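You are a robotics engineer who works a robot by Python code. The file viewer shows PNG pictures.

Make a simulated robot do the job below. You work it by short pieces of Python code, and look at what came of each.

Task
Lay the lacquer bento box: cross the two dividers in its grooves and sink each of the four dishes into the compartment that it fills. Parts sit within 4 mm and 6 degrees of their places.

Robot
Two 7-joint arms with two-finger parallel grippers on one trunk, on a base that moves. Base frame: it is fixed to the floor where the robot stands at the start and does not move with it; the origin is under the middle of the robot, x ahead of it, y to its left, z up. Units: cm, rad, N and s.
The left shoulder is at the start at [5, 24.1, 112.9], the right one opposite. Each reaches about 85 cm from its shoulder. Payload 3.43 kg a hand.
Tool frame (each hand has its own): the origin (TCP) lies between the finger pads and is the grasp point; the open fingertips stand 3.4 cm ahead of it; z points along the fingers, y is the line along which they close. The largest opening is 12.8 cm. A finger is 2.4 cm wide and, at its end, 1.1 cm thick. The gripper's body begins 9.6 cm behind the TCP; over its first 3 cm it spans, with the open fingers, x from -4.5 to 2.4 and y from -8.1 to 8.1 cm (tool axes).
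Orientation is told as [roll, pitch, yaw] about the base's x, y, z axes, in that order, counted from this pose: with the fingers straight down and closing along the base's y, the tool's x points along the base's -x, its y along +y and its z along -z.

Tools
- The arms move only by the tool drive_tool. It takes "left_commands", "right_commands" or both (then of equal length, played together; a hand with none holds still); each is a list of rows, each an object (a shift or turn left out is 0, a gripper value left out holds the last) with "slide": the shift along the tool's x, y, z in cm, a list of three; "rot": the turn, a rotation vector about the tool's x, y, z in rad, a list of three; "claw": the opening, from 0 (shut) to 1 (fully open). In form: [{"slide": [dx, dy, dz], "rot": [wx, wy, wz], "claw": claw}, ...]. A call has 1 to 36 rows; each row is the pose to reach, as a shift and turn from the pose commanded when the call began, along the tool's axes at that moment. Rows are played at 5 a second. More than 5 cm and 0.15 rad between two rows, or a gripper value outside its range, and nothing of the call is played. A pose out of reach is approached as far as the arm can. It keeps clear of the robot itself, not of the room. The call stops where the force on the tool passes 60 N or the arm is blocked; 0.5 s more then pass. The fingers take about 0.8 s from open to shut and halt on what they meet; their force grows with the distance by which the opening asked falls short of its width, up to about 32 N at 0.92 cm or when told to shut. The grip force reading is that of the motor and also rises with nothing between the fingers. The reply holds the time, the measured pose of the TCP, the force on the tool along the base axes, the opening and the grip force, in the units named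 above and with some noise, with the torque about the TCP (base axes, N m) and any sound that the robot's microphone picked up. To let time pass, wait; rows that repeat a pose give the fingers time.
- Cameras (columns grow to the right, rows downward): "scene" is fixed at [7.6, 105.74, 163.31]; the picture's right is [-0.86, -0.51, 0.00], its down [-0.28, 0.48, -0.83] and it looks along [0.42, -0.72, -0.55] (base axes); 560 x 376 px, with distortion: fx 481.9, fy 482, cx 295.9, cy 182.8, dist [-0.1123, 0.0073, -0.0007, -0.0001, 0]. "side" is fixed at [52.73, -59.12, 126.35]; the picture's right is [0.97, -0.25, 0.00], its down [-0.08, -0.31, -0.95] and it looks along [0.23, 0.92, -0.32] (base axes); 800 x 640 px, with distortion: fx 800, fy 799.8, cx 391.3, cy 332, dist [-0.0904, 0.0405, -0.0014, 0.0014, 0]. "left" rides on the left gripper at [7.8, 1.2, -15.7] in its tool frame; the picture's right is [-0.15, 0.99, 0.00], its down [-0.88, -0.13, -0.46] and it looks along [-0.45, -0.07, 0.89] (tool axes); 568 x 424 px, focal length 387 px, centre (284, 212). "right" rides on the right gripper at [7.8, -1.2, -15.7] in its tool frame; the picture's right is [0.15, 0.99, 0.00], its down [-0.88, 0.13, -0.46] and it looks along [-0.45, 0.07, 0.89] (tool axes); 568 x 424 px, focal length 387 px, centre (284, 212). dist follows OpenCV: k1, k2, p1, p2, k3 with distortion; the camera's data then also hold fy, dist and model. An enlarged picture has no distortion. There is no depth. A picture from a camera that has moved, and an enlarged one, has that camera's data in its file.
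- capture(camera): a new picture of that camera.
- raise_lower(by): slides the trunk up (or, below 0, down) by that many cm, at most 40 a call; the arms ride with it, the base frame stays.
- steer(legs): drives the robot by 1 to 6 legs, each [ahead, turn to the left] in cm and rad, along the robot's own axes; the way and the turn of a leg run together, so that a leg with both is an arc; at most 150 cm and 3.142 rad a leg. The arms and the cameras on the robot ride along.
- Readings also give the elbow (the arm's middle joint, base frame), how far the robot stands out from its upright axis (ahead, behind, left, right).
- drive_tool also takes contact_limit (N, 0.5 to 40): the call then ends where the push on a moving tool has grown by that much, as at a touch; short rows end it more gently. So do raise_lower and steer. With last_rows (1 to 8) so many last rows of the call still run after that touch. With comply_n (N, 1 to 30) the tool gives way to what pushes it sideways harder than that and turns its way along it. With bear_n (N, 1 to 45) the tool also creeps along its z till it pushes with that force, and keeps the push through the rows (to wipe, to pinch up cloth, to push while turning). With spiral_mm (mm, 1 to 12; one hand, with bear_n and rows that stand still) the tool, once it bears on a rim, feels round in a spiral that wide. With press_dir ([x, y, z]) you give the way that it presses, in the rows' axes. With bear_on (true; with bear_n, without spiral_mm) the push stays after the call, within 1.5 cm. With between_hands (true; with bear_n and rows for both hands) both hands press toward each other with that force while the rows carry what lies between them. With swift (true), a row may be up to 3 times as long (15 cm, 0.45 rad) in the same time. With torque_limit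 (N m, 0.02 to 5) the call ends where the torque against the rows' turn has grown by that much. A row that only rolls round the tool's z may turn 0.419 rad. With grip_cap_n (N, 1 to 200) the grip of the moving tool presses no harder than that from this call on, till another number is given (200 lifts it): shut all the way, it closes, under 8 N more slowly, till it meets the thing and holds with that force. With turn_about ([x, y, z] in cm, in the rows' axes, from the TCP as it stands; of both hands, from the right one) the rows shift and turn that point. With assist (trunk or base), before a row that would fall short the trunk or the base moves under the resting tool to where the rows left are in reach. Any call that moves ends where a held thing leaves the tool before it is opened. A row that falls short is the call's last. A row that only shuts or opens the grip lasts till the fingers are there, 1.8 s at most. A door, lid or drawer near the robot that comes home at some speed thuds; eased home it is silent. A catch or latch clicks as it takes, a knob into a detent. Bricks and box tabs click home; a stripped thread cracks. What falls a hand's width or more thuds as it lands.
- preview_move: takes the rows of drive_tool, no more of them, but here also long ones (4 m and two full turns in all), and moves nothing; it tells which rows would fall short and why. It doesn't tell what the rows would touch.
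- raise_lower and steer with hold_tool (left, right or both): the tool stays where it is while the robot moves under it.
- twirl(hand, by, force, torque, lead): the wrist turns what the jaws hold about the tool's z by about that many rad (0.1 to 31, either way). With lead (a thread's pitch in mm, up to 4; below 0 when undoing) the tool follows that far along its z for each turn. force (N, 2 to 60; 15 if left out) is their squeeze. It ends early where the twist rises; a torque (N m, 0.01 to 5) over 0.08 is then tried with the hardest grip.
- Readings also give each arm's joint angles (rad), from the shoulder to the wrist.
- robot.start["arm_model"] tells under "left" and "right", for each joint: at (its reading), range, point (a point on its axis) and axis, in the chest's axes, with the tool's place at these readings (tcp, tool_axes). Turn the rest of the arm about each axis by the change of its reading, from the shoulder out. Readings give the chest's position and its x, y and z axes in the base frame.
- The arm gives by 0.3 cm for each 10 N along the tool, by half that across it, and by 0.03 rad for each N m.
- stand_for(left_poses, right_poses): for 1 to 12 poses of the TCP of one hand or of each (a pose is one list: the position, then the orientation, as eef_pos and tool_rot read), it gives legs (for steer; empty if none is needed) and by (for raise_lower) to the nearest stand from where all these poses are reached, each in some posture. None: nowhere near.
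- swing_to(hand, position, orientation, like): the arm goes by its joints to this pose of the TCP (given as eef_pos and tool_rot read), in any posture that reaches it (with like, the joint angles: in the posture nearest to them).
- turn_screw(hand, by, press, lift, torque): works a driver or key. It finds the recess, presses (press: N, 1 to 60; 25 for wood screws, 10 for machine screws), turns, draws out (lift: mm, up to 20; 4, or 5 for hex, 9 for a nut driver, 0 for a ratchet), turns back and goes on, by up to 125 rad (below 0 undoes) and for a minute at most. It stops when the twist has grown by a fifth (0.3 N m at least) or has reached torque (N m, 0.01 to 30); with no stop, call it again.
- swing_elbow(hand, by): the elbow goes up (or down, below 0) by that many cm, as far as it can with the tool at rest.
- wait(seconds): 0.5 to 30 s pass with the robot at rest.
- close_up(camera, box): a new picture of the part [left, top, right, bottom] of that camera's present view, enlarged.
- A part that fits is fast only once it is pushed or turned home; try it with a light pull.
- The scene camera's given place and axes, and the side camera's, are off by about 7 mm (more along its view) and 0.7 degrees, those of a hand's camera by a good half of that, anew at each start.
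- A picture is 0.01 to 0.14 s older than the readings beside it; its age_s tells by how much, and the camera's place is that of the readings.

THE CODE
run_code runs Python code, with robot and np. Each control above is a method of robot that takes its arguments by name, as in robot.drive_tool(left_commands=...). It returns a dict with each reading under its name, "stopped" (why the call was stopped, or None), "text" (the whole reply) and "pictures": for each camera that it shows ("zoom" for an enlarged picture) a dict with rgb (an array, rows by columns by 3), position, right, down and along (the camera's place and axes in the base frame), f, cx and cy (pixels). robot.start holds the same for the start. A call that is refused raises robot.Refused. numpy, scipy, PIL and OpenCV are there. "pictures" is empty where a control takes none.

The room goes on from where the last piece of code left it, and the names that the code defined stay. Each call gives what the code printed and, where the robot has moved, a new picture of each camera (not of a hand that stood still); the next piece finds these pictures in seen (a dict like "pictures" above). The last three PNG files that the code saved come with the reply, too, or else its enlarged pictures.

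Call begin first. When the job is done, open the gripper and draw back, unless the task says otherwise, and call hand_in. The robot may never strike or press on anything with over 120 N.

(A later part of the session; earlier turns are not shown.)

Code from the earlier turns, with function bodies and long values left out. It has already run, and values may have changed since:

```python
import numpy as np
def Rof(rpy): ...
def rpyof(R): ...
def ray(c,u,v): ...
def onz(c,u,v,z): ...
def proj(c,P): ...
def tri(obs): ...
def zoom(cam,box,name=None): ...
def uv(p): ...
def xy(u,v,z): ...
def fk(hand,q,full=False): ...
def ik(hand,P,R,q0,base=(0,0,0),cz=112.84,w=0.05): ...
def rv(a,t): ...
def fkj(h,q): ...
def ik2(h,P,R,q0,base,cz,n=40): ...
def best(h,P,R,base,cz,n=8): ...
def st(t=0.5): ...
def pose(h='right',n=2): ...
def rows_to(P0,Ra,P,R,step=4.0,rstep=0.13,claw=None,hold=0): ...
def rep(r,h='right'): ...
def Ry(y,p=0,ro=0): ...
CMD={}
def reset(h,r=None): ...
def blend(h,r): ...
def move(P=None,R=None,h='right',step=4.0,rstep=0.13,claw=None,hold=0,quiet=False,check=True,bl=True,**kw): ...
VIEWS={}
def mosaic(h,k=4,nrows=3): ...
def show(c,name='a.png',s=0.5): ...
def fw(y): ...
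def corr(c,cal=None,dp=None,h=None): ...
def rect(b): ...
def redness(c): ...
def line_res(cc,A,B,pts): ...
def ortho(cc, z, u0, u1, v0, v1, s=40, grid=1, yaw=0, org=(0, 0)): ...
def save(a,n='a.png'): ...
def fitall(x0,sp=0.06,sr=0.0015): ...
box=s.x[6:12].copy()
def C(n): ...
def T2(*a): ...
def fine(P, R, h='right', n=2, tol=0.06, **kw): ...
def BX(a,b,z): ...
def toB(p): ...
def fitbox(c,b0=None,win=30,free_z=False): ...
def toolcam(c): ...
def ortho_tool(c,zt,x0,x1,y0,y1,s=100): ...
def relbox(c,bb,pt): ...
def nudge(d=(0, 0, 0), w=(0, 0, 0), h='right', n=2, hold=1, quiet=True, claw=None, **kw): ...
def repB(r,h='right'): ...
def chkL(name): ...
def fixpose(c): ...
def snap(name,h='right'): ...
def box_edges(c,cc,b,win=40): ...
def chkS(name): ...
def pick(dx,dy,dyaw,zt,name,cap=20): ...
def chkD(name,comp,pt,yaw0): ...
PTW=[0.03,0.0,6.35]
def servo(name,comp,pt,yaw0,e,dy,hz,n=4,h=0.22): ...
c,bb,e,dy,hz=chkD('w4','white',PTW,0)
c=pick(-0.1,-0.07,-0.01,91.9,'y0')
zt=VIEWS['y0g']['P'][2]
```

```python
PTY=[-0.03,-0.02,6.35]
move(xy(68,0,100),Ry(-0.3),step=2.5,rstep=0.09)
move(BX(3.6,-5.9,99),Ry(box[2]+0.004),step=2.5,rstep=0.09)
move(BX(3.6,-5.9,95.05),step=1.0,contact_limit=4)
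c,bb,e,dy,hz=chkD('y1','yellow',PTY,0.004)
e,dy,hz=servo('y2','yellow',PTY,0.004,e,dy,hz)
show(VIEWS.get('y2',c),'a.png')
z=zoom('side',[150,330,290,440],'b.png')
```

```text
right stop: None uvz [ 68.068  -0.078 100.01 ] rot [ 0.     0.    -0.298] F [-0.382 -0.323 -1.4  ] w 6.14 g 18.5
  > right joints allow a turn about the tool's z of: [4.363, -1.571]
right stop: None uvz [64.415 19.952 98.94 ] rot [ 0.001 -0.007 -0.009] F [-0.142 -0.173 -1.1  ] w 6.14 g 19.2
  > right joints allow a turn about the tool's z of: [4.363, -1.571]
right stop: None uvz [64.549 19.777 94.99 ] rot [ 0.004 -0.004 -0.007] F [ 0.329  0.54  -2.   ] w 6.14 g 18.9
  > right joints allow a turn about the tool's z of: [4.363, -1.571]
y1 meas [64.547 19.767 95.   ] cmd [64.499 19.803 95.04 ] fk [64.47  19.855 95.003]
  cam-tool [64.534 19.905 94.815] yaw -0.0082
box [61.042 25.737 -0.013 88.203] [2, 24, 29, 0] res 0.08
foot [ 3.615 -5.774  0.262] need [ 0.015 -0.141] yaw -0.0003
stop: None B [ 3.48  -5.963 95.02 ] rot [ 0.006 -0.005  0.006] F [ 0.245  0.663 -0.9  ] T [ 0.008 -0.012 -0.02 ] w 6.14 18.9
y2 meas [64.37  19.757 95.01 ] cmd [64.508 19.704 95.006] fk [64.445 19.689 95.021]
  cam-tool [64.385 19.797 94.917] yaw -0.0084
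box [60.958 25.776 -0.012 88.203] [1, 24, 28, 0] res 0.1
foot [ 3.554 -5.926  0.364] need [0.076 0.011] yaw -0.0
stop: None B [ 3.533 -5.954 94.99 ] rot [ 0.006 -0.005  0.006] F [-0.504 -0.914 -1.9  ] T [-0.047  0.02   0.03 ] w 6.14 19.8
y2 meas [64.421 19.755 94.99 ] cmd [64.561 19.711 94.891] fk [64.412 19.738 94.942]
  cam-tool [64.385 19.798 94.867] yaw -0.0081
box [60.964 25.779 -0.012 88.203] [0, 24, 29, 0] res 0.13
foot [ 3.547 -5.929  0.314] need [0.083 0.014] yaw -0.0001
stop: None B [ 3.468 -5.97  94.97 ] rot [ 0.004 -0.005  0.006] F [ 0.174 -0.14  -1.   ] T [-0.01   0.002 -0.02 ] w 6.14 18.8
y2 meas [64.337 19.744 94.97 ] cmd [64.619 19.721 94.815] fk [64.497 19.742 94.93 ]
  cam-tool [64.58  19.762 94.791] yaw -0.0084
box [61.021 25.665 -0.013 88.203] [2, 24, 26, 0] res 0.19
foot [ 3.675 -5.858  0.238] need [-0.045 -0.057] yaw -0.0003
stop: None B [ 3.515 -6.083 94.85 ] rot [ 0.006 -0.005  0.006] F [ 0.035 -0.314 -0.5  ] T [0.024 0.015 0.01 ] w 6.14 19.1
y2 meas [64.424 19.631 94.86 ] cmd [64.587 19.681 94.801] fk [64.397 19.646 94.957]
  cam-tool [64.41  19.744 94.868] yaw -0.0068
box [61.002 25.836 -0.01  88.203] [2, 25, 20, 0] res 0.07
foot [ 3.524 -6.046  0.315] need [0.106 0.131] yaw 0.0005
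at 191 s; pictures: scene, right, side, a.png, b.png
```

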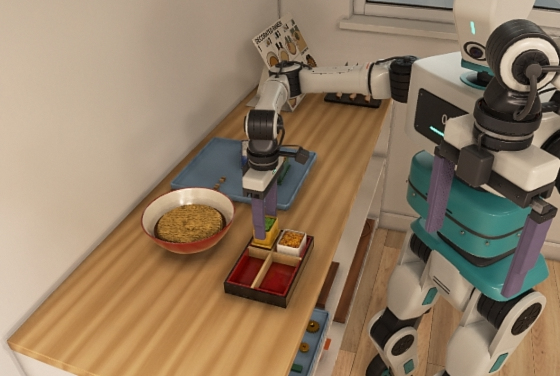

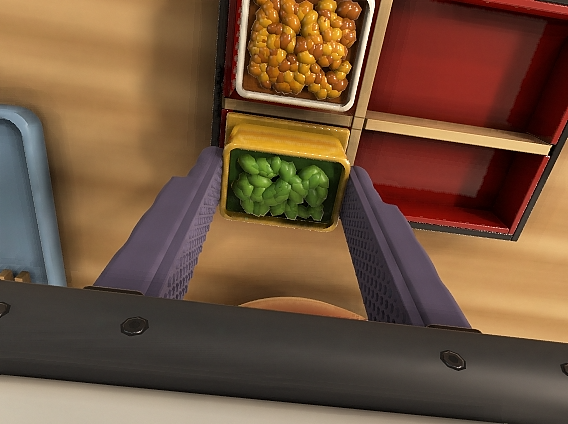

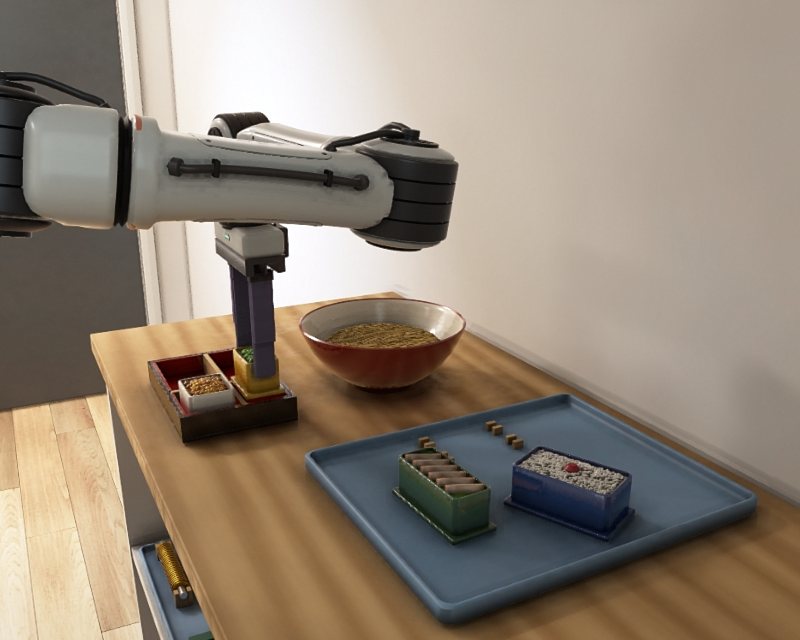

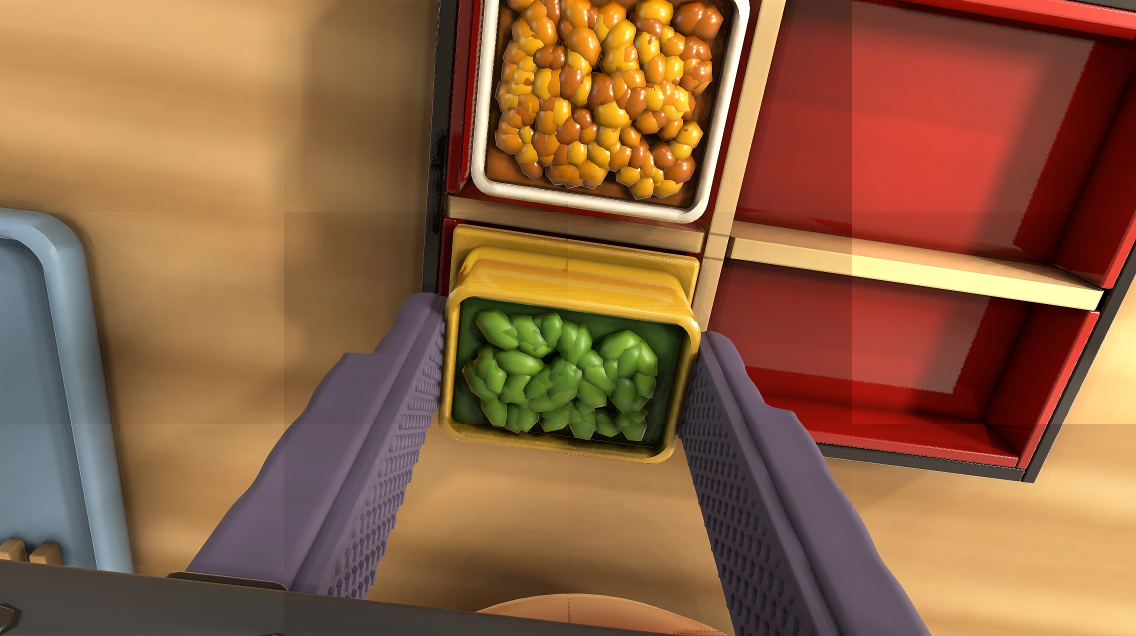

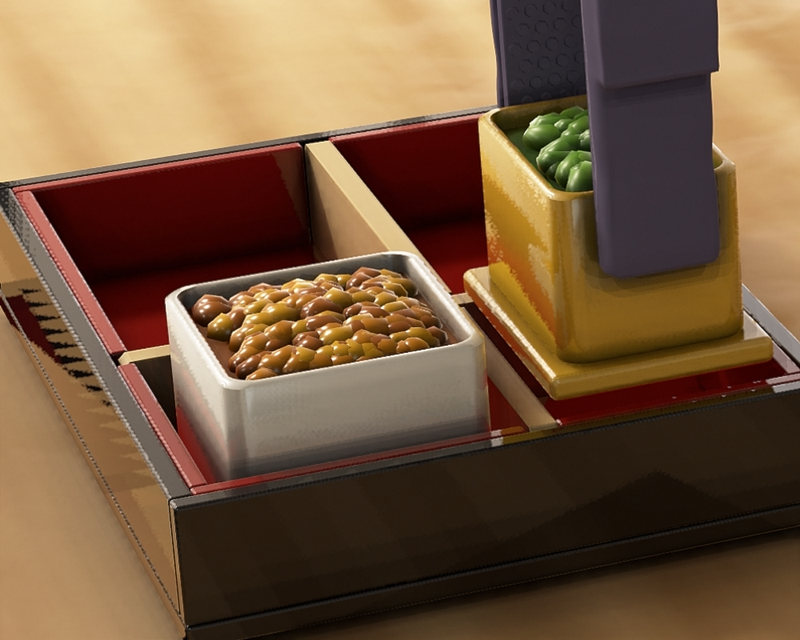

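```python
c=VIEWS['y2']
save(ortho_tool(c,c['P'][2]-88.2,-5,5,-5,5.5,90),'a.png')
```

```text
at 191 s; pictures: a.png
```

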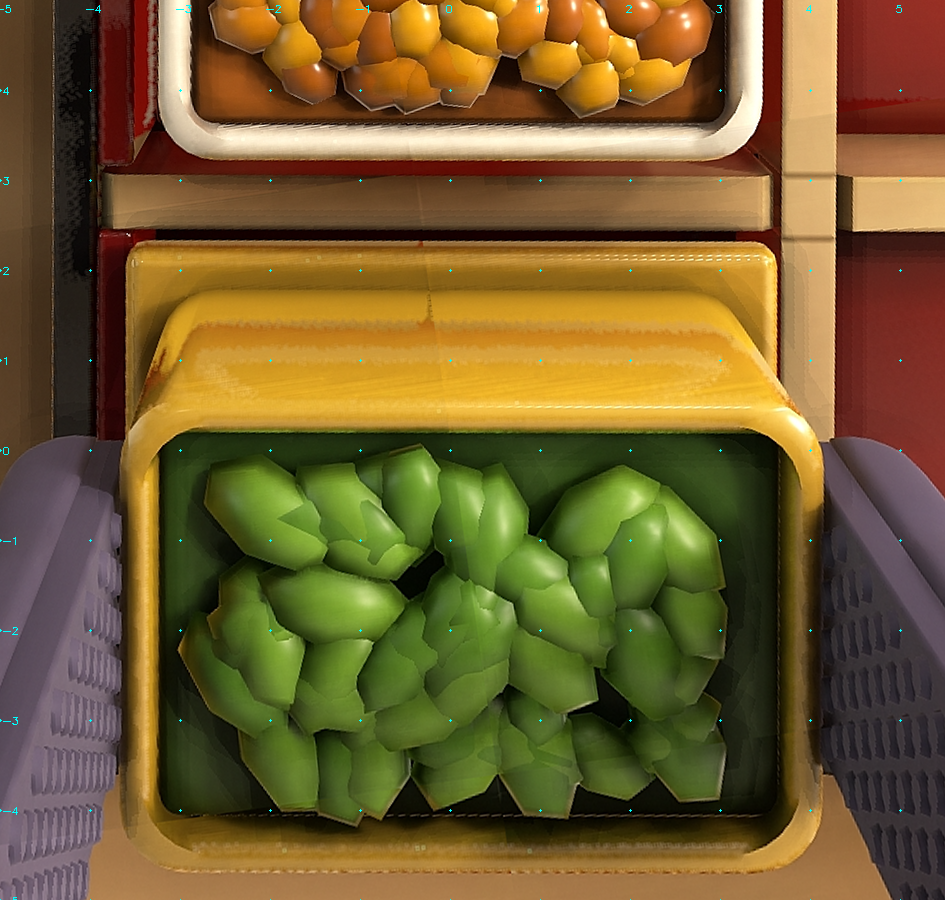

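```python
nudge((0.07,0.07,-0.12),n=2,contact_limit=4)
c,bb,e,dy,hz=chkD('y3','yellow',PTY,0.004)
r=nudge((0.5*e[0],0.5*e[1],-1.0),n=10,contact_limit=4)
c,bb,e,dy,hz=chkD('y3','yellow',PTY,0.004)
z=zoom('side',[170,330,310,440],'b.png')
```

```text
stop: None B [ 3.737 -5.957 94.59 ] rot [ 0.006 -0.005  0.006] F [-1.34   0.903 -1.2  ] T [-0.016 -0.027  0.01 ] w 6.14 19.5
y3 meas [64.623 19.74  94.58 ] cmd [64.658 19.75  94.681] fk [64.595 19.705 94.743]
  cam-tool [64.561 19.851 94.556] yaw -0.0066
box [60.936 25.742 -0.011 88.203] [2, 24, 26, 0] res 0.15
foot [ 3.733 -5.849  0.003] need [-0.103 -0.066] yaw 0.0
stop: None B [ 3.624 -6.055 93.7  ] rot [ 0.004 -0.005  0.006] F [ 0.119  0.077 -0.5  ] T [ 0.015 -0.024 -0.04 ] w 6.14 18.6
y3 meas [64.503 19.665 93.71 ] cmd [64.606 19.718 93.681] fk [64.506 19.603 93.776]
  cam-tool [64.504 19.724 93.674] yaw -0.0074
box [61.026 25.764 -0.01  88.155] [4, 25, 24, 0] res 0.12
foot [ 3.591 -6.006 -0.831] need [0.039 0.091] yaw 0.0012
at 196 s; pictures: scene, right, side, b.png
```

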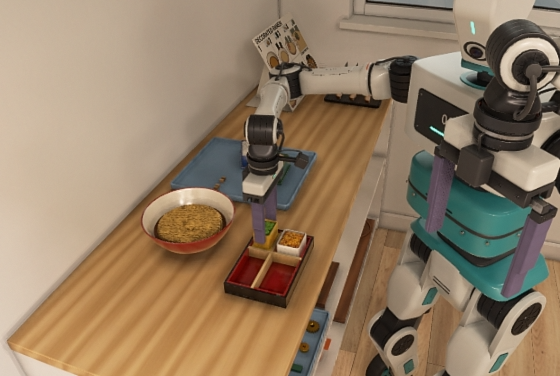

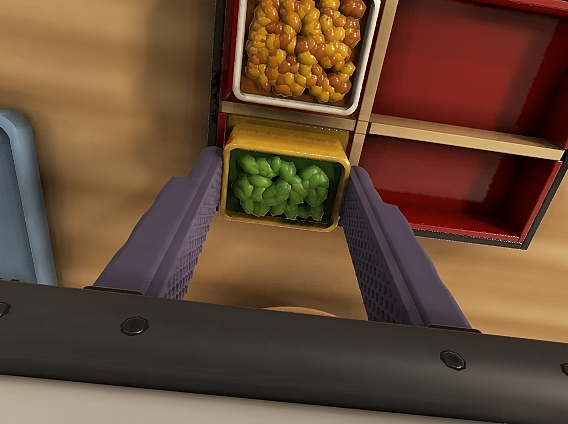

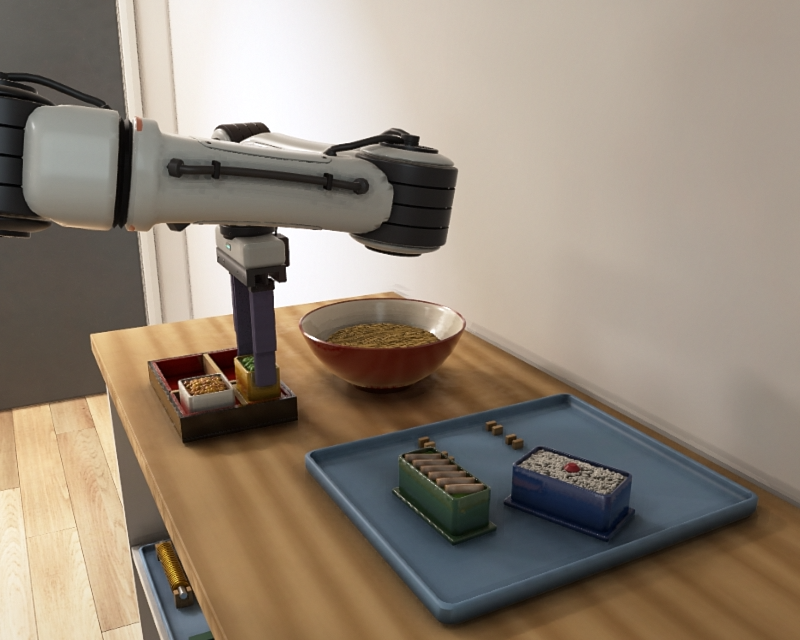

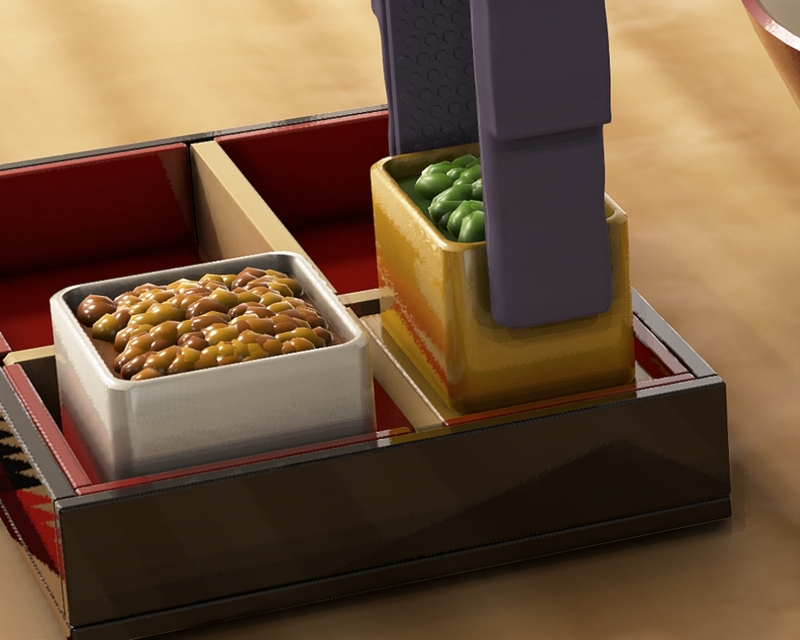

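```python
r=nudge((0.02,0.04,-2.1),n=16,contact_limit=5)
c,bb,e,dy,hz=chkD('y4','yellow',PTY,0.004)
if hz<-2.45:
    nudge((0,0,0),n=1,hold=3,claw=0.58)
    P=CMD['right'][0].copy();move(P+[0,0,4],step=1,contact_limit=5);move(P+[0,0,10],step=2)
    z=zoom('side',[170,330,310,440],'c.png')
    YB=0.42-np.pi/2
    move(xy(72,-2,102),Ry(-0.6),claw=0.62)
    move(xy(83.4,-17.25,100),Ry(YB))
    move(xy(83.4,-17.25,95),Ry(YB),step=1.5,contact_limit=5)
    c=snap('u0')
    save(np.hstack([ortho_tool(c,c['P'][2]-89.8,-7,7,-5,5,55),ortho_tool(c,c['P'][2]-85.9,-7,7,-5,5,55)]),'a.png')
```

```text
stop: stopped in row 16 (right hand): the force on the tool changed by as much as was asked; the commanded pose now lies on the row's line, as far along as the tool got B [ 3.642 -5.967 91.85 ] rot [-0.001 -0.005  0.007] F [-0.711  0.972 -0.2  ] T [ 0.006 -0.022  0.   ] w 6.14 19.2
  > stopped in row 16 (right hand): the force on the tool changed by as much as was asked; the commanded pose now lies on the row's line, as far along as the tool got
y4 meas [64.631 19.687 91.97 ] cmd [64.531 19.74  91.85 ] fk [64.611 19.798 92.105]
  cam-tool [64.647 19.881 91.967] yaw -0.007
box [61.05  25.78  -0.01  88.219] [16, 25, 13, 0] res 0.09
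foot [ 3.699 -5.886 -2.602] need [-0.069 -0.029] yaw 0.0009
stop: None B [ 3.746 -6.01  91.97 ] rot [-0.001 -0.003  0.005] F [-0.6    0.539 -0.5  ] T [-0.013  0.034  0.   ] w 7.44 0.1
right stop: None uvz [64.537 19.77  96.05 ] rot [ 0.001 -0.003 -0.008] F [-0.254 -0.66  -1.1  ] w 7.44 g 0.1
  > right joints allow a turn about the tool's z of: [4.363, -1.571]
right stop: None uvz [ 64.558  19.724 101.82 ] rot [ 0.001 -0.003 -0.006] F [-0.501 -0.398 -0.7  ] w 7.44 g 0.0
  > right joints allow a turn about the tool's z of: [4.363, -1.571]
right stop: None uvz [ 71.878  -2.346 101.87 ] rot [ 0.003  0.002 -0.599] F [-0.368  0.187 -0.7  ] w 7.91 g 0.1
  > right joints allow a turn about the tool's z of: [4.189, -1.745]
right stop: None uvz [ 83.435 -17.291 100.28 ] rot [-0.005  0.001 -1.154] F [-0.15  0.24 -0.2 ] w 7.91 g 0.1
  > right joints allow a turn about the tool's z of: [4.363, -1.571]
right stop: None uvz [ 83.385 -17.197  95.09 ] rot [-0.003 -0.002 -1.15 ] F [-0.27   0.164 -0.7  ] w 7.91 g 0.1
  > right joints allow a turn about the tool's z of: [4.363, -1.571]
u0 meas [ 83.354 -17.2    95.11 ] cmd [ 83.397 -17.241  95.015] fk [ 83.378 -17.058  95.11 ]
  cam-tool [ 83.306 -16.991  94.977] yaw -1.1486
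at 211 s; pictures: scene, right, side, c.png, a.png
```

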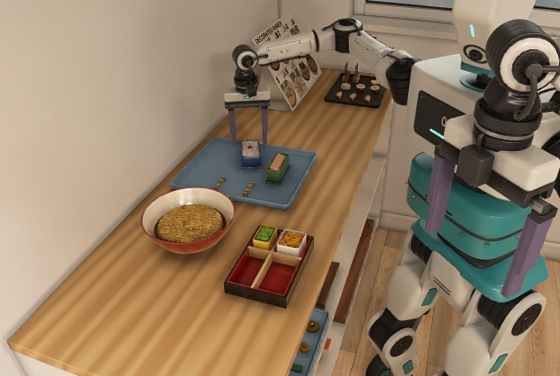

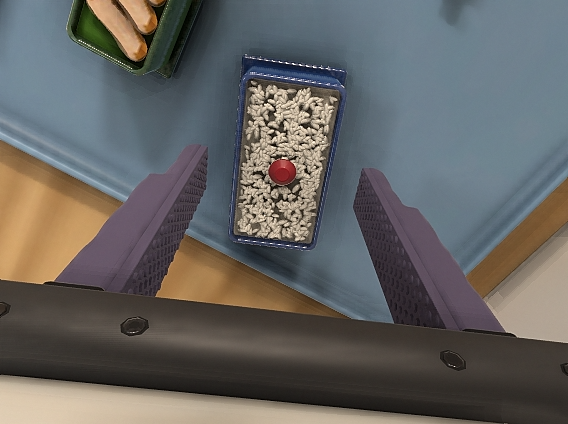

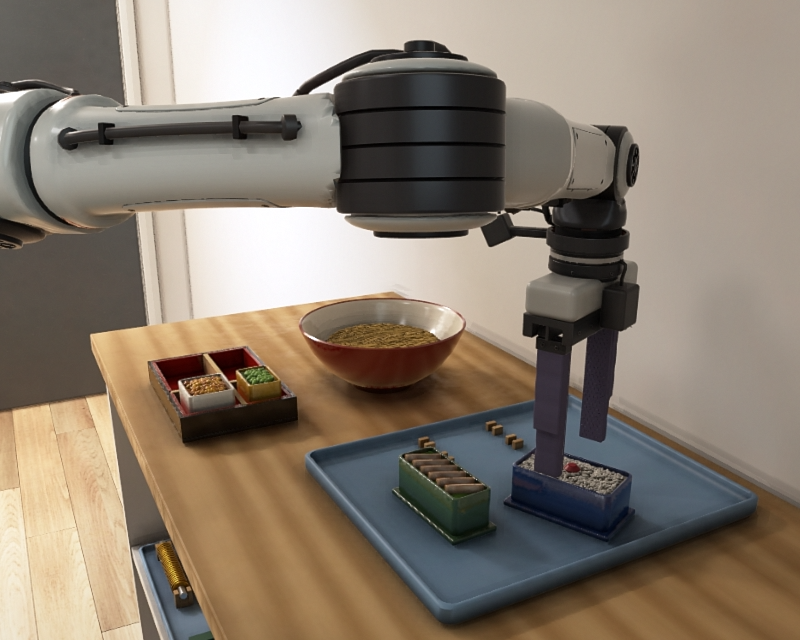

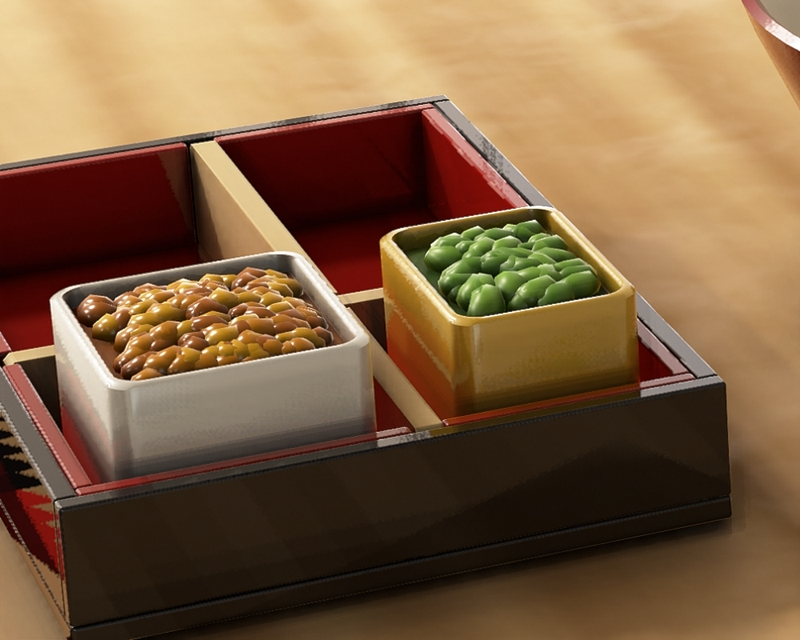

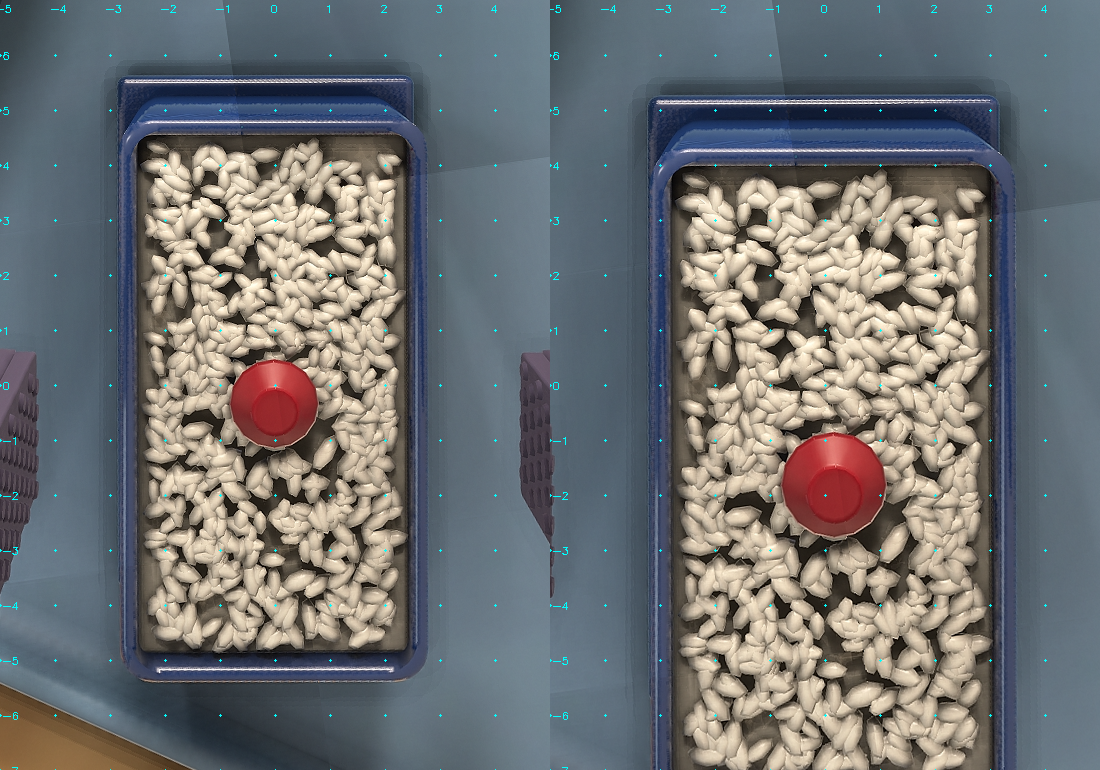

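```python
c=pick(-0.25,-0.03,0.0,91.9,'u0',cap=28)
zt=VIEWS['u0g']['P'][2];print(zt)
save(np.hstack([ortho_tool(c,zt-89.8,-6,6.5,-4,4,70),ortho_tool(c,zt-85.9,-6,6.5,-4,4,70)]),'a.png')
```

```text
right stop: None uvz [ 83.417 -17.461  91.77 ] rot [-0.003 -0.002 -1.15 ] F [0.081 0.802 0.7  ] w 7.91 g 0.0
  > right joints allow a turn about the tool's z of: [4.363, -1.571]
right stop: None uvz [ 83.444 -17.477  91.76 ] rot [-0.003 -0.002 -1.15 ] F [ 1.799 -0.207 -0.7  ] w 5.55 g 24.8
  > right joints allow a turn about the tool's z of: [4.363, -1.571]
u0g meas [ 83.444 -17.477  91.76 ] cmd [ 83.46  -17.478  91.885] fk [ 83.426 -17.493  91.911]
  cam-tool [ 83.405 -17.415  91.761] yaw -1.1487
right stop: None uvz [ 83.338 -17.402  93.84 ] rot [-0.003 -0.002 -1.15 ] F [ 0.315  0.031 -2.9  ] w 5.55 g 25.3
  > right joints allow a turn about the tool's z of: [4.363, -1.571]
right stop: None uvz [ 83.383 -17.566  99.83 ] rot [-0.003 -0.002 -1.15 ] F [ 0.039 -0.727 -3.3  ] w 5.55 g 25.4
  > right joints allow a turn about the tool's z of: [4.363, -1.571]
u0h meas [ 83.378 -17.585  99.86 ] cmd [ 83.447 -17.493  99.876] fk [ 83.561 -17.552  99.999]
  cam-tool [ 83.528 -17.544  99.933] yaw -1.1488
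91.76063838284387
at 219 s; pictures: scene, right, side, a.png
```

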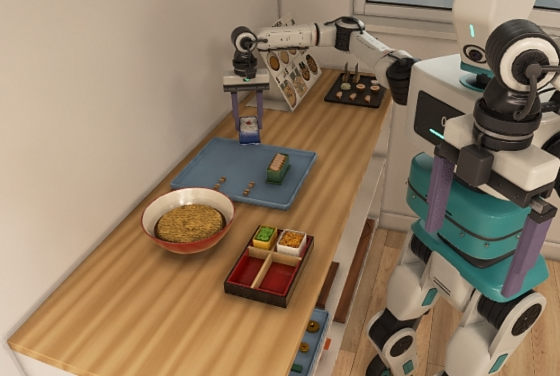

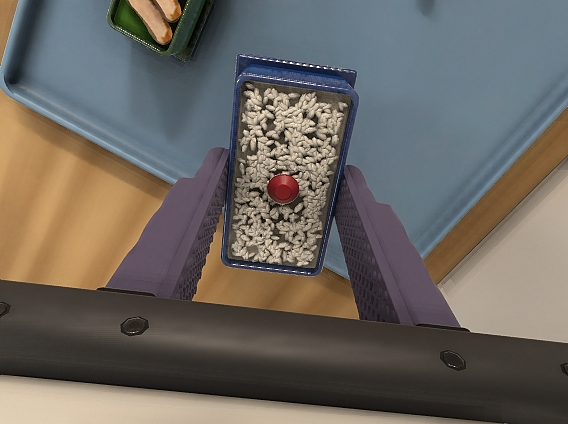

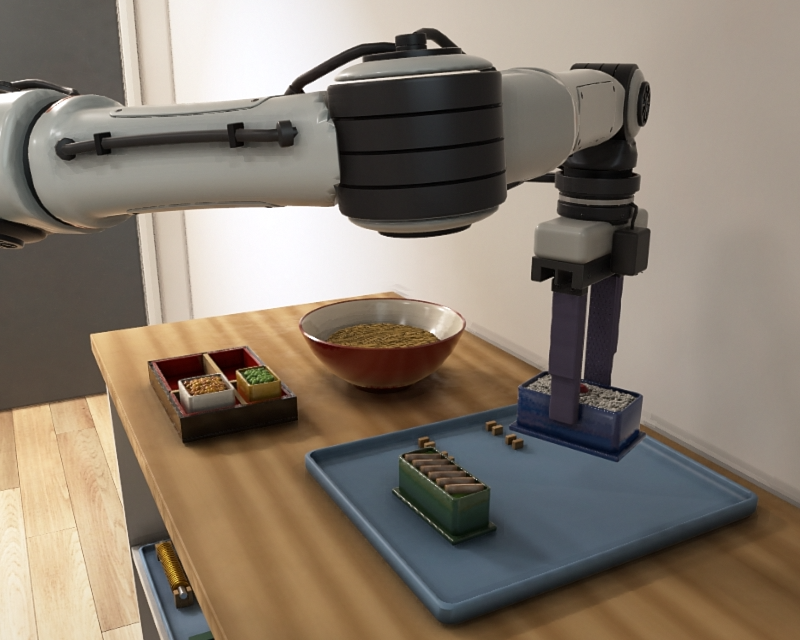

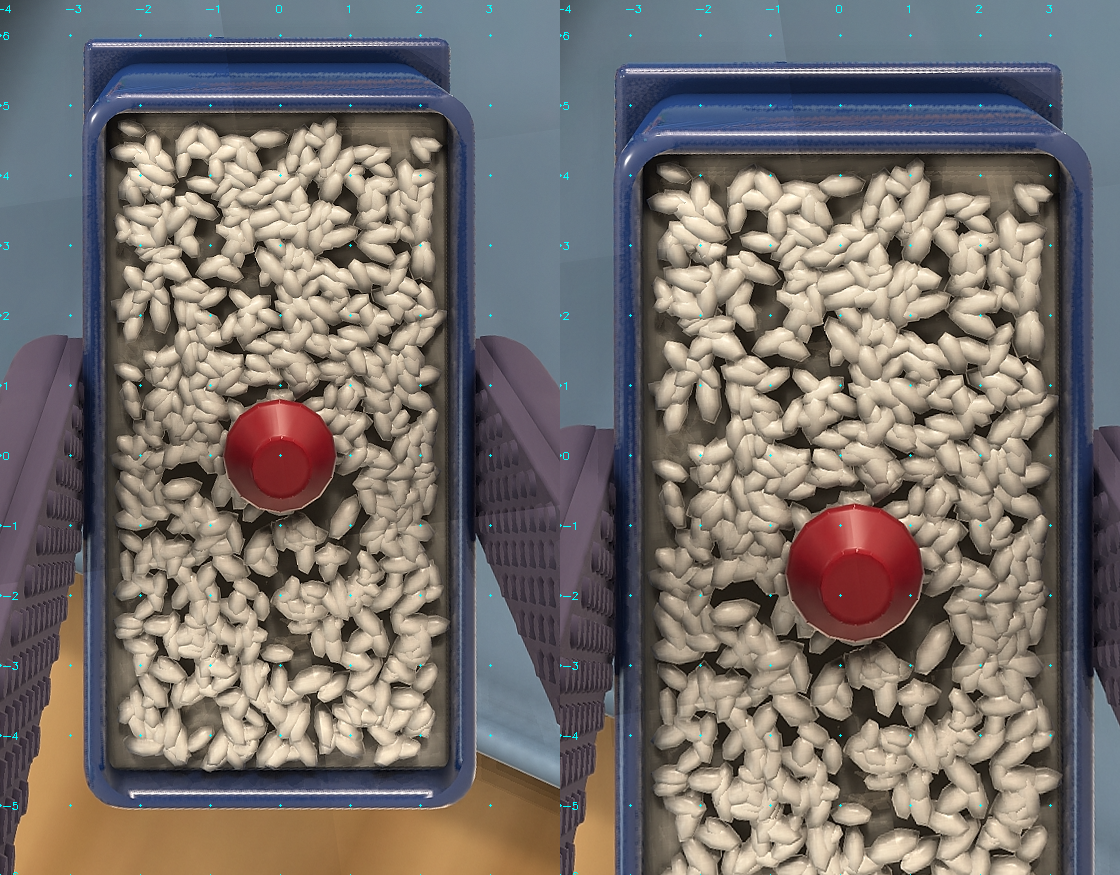

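```python
PTB=[0.09,-0.01,6.25];Y9=box[2]-np.pi/2
move(xy(65,3,100.5),Ry(-1.45),step=2.5,rstep=0.09)
move(BX(-2.88,3.8,99.5),Ry(Y9),step=2.5,rstep=0.09)
move(BX(-2.88,3.8,95.0),step=1.0,contact_limit=4)
c,bb,e,dy,hz=chkD('u1','blue',PTB,-np.pi/2)
e,dy,hz=servo('u1','blue',PTB,-np.pi/2,e,dy,hz,n=2)
c=VIEWS['u1'];show(c,'a.png')
save(ortho_tool(c,c['P'][2]-88.2,-7,7.5,-5,5.5,60),'c.png')
z=zoom('scene',[220,215,325,310],'b.png')
```

```text
right stop: None uvz [ 65.038   3.087 100.63 ] rot [ 0.001  0.    -1.452] F [-0.479 -0.301 -3.2  ] w 5.55 g 25.1
  > right joints allow a turn about the tool's z of: [2.967, -2.793]
right stop: None uvz [58.319 29.533 99.8  ] rot [ 0.     0.005 -1.588] F [ 0.292 -0.067 -2.7  ] w 5.55 g 25.3
  > right joints allow a turn about the tool's z of: [2.618, -3.316]
right stop: None uvz [58.372 29.541 94.95 ] rot [-0.001  0.005 -1.586] F [-0.396 -0.833 -2.4  ] w 5.55 g 25.2
  > right joints allow a turn about the tool's z of: [2.618, -3.316]
u1 meas [58.382 29.539 94.97 ] cmd [58.172 29.581 94.992] fk [58.374 29.456 94.936]
  cam-tool [58.336 29.671 94.868] yaw -1.5857
box [60.975 25.742 -0.013 88.208] [0, 37, 62, 40] res 0.07
foot [-2.707  4.028  0.411] need [-0.173 -0.143] yaw 0.0021
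stop: None B [-2.79  3.86 94.75] rot [-0.001  0.005 -1.575] F [ 0.322  0.544 -3.6  ] T [-0.013  0.034  0.01 ] w 5.55 25.2
u1 meas [58.2   29.642 94.75 ] cmd [58.049 29.482 94.839] fk [58.23  29.411 94.812]
  cam-tool [58.149 29.678 94.67 ] yaw -1.5867
box [60.919 25.764 -0.014 88.143] [0, 38, 61, 40] res 0.09
foot [-2.839  3.999  0.278] need [-0.041 -0.114] yaw 0.0019
stop: None B [-2.814  3.702 94.76 ] rot [-0.001  0.005 -1.575] F [ 0.6   -0.539 -3.2  ] T [-0.014 -0.017 -0.02 ] w 5.55 25.1
u1 meas [58.196 29.489 94.76 ] cmd [58.02  29.403 94.793] fk [58.223 29.256 94.742]
  cam-tool [58.198 29.538 94.749] yaw -1.5854
box [61.051 25.764 -0.013 88.249] [0, 39, 63, 40] res 0.07
foot [-2.897  3.874  0.251] need [0.017 0.011] yaw 0.002
at 230 s; pictures: scene, right, side, a.png, c.png, b.png
```

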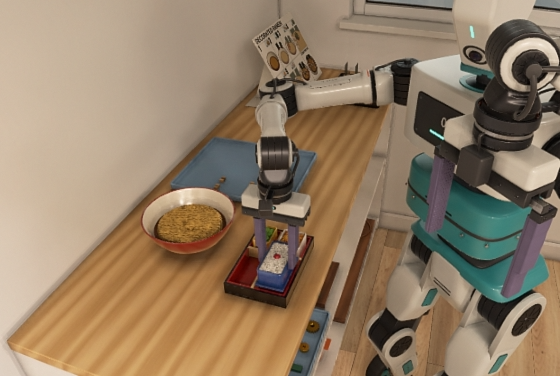

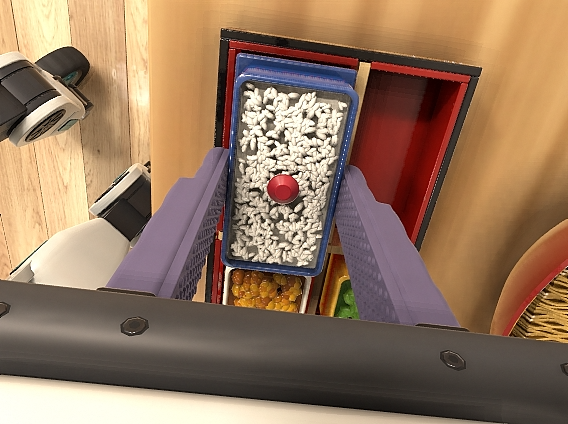

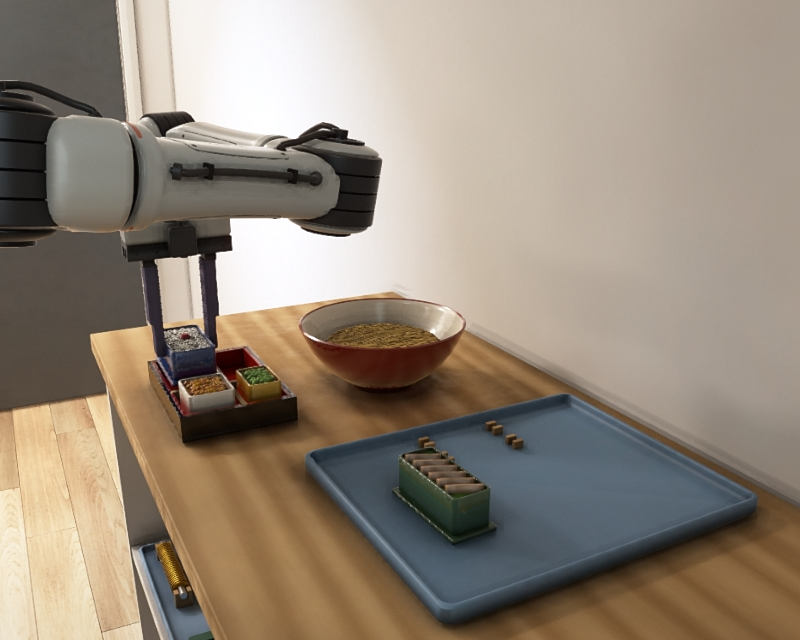

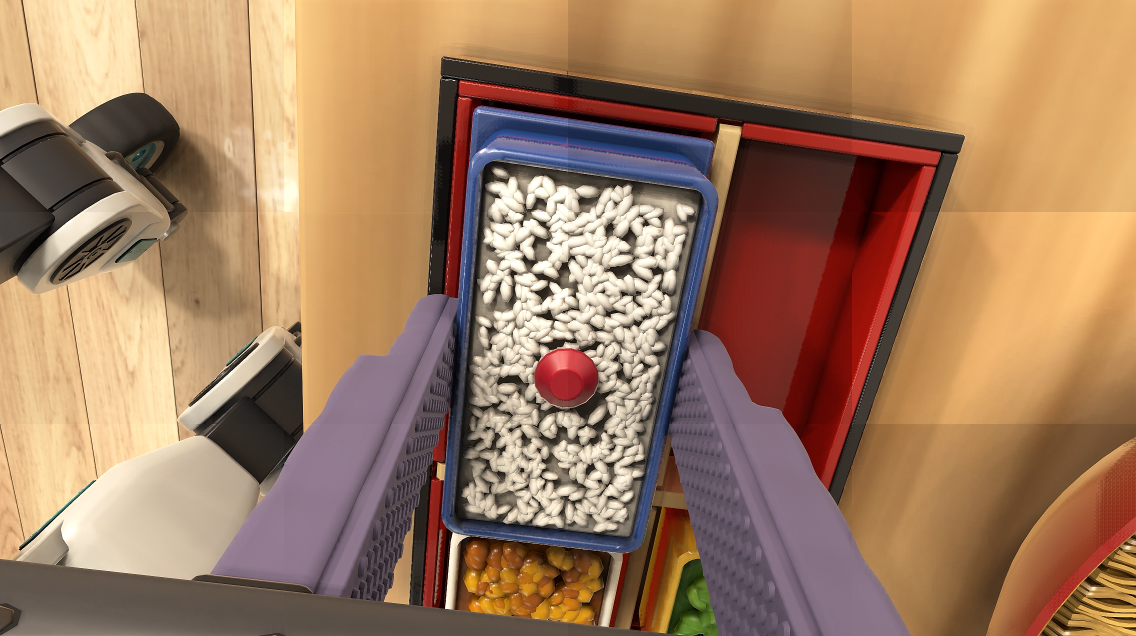

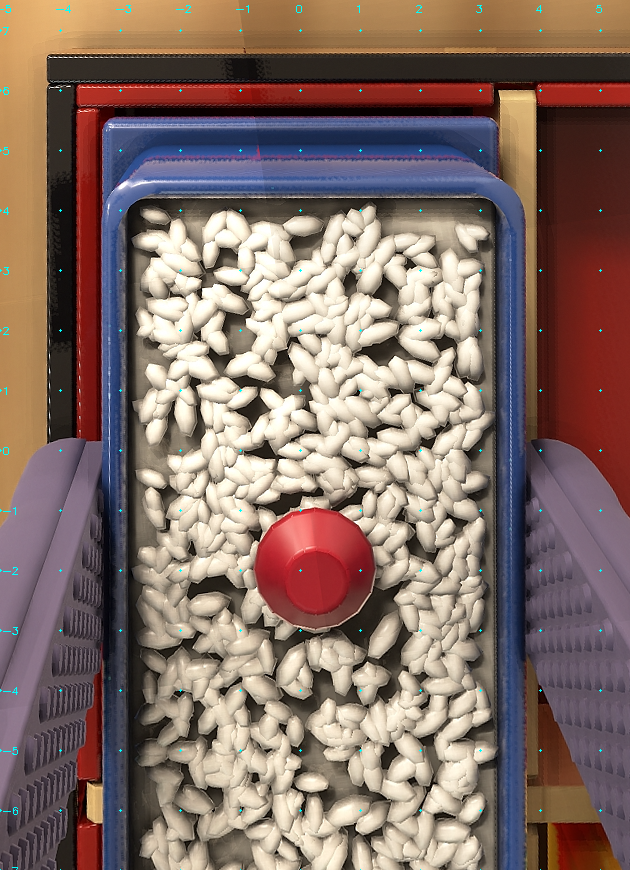

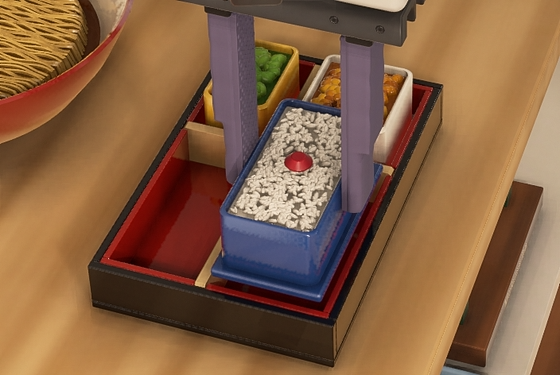

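```python
r=nudge((0.01,0.01,-1.0),n=10,contact_limit=4)
c,bb,e,dy,hz=chkD('u2','blue',PTB,-np.pi/2)
if not r['stopped']:
    r=nudge((0.5*e[0],0.5*e[1],-2.3),n=18,contact_limit=6)
    c,bb,e,dy,hz=chkD('u3','blue',PTB,-np.pi/2)
z=zoom('scene',[220,215,325,310],'b.png')
z=zoom('side',[150,320,310,440],'c.png')
```

```text
stop: None B [-2.872  3.765 93.8  ] rot [-0.001  0.005 -1.575] F [ 0.14   0.174 -3.   ] T [-0.015  0.024  0.   ] w 5.55 25.2
u2 meas [58.129 29.556 93.81 ] cmd [58.03  29.413 93.793] fk [58.159 29.433 93.896]
  cam-tool [58.25  29.574 93.775] yaw -1.584
box [61.102 25.708 -0.011 88.193] [0, 38, 63, 39] res 0.09
foot [-2.906  3.97  -0.667] need [ 0.026 -0.085] yaw 0.002
stop: stopped in row 19 (right hand): the force on the tool changed by as much as was asked; the commanded pose now lies on the row's line, as far along as the tool got B [-2.92   3.684 91.86 ] rot [-0.002  0.    -1.572] F [-0.748 -0.146 -1.6  ] T [-0.033  0.038  0.   ] w 5.55 25.5
  > stopped in row 19 (right hand): the force on the tool changed by as much as was asked; the commanded pose now lies on the row's line, as far along as the tool got
u3 meas [58.102 29.48  91.87 ] cmd [58.09  29.473 91.86 ] fk [58.12  29.31  91.945]
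  cam-tool [58.094 29.367 91.81 ] yaw -1.586
box [60.99  25.633 -0.014 88.215] [0, 39, 65, 29] res 0.13
foot [-2.971  3.793 -2.654] need [0.091 0.092] yaw 0.0015
at 237 s; pictures: scene, right, side, b.png, c.png
```

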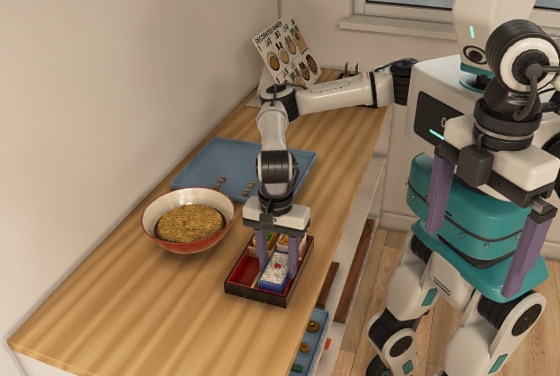

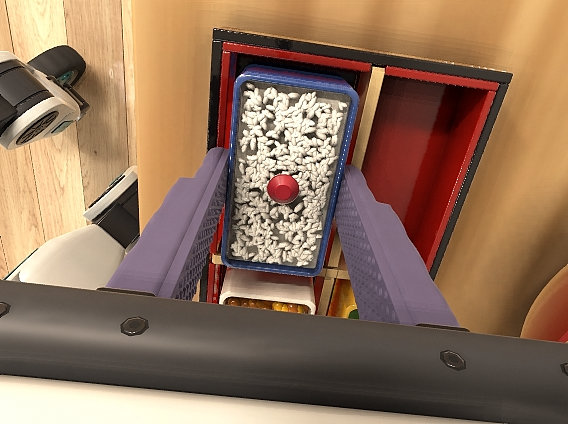

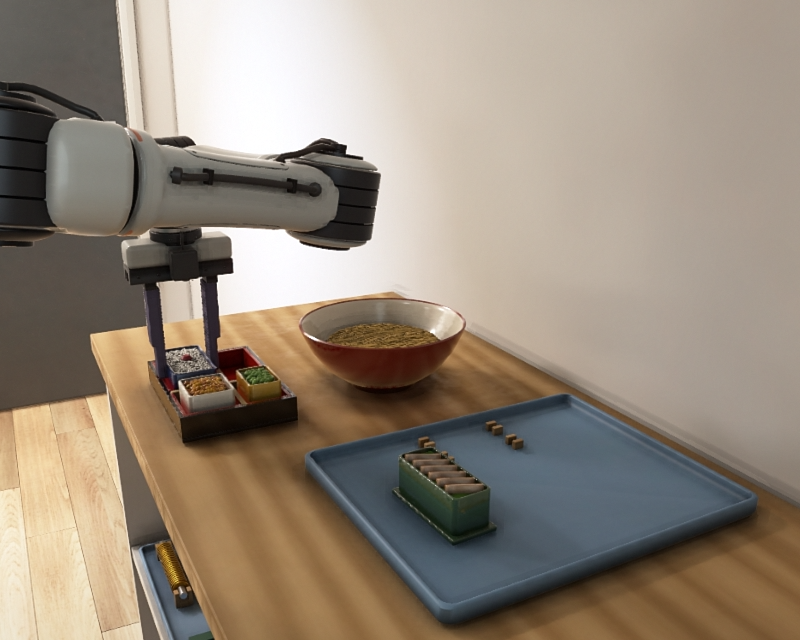

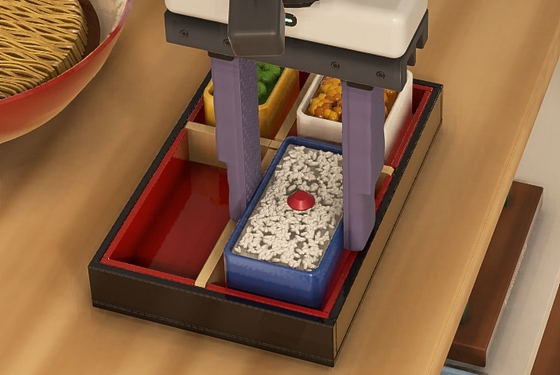

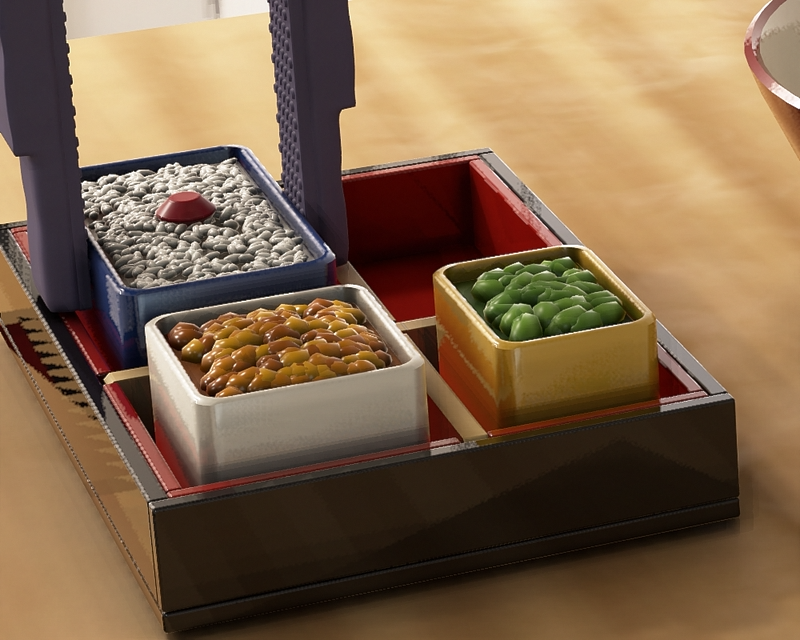

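```python
nudge((0,0,0),n=1,hold=3,claw=0.53)
P=CMD['right'][0].copy();move(P+[0,0,4],step=1,contact_limit=5);move(P+[0,0,10],step=2)
z=zoom('side',[150,320,310,440],'c.png')
YG=0.05-np.pi/2
move(xy(66,5,102),Ry(-1.5),claw=0.5)
move(xy(72.4,-11.8,100),Ry(YG))
move(xy(72.4,-11.8,95),Ry(YG),step=1.5,contact_limit=5)
c=snap('g0')
save(np.hstack([ortho_tool(c,c['P'][2]-89.8,-7,7,-5,5,55),ortho_tool(c,c['P'][2]-85.9,-7,7,-5,5,55)]),'a.png')
```

```text
stop: None B [-2.909  3.691 91.87 ] rot [-0.002  0.001 -1.572] F [ 0.174 -0.14   0.1  ] T [ 0.002  0.01  -0.03 ] w 6.83 0.2
right stop: None uvz [58.25  29.364 95.88 ] rot [-0.002  0.001 -1.585] F [-0.142 -0.173 -0.8  ] w 6.83 g 0.0
  > right joints allow a turn about the tool's z of: [2.618, -3.316]
right stop: None uvz [ 57.963  29.502 101.82 ] rot [-0.002  0.001 -1.585] F [-0.568 -0.691  0.1  ] w 6.83 g 0.0
  > right joints allow a turn about the tool's z of: [2.618, -3.316]
right stop: None uvz [ 65.802   4.903 102.28 ] rot [-0.001  0.006 -1.501] F [-0.309  0.891 -0.6  ] w 6.43 g 0.1
  > right joints allow a turn about the tool's z of: [2.967, -2.967]
right stop: None uvz [ 72.711 -11.974 100.03 ] rot [-0.004 -0.001 -1.518] F [-0.418 -0.93  -0.1  ] w 6.43 g 0.0
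  > right joints allow a turn about the tool's z of: [3.665, -2.269]
right stop: None uvz [ 72.478 -11.962  95.   ] rot [-0.004 -0.003 -1.518] F [-0.743  0.786 -0.1  ] w 6.43 g 0.0
  > right joints allow a turn about the tool's z of: [3.491, -2.269]
g0 meas [ 72.473 -11.94   95.02 ] cmd [ 72.413 -11.827  95.   ] fk [ 72.465 -11.849  94.917]
  cam-tool [ 72.524 -11.833  95.068] yaw -1.516
at 248 s; pictures: scene, right, side, c.png, a.png
```

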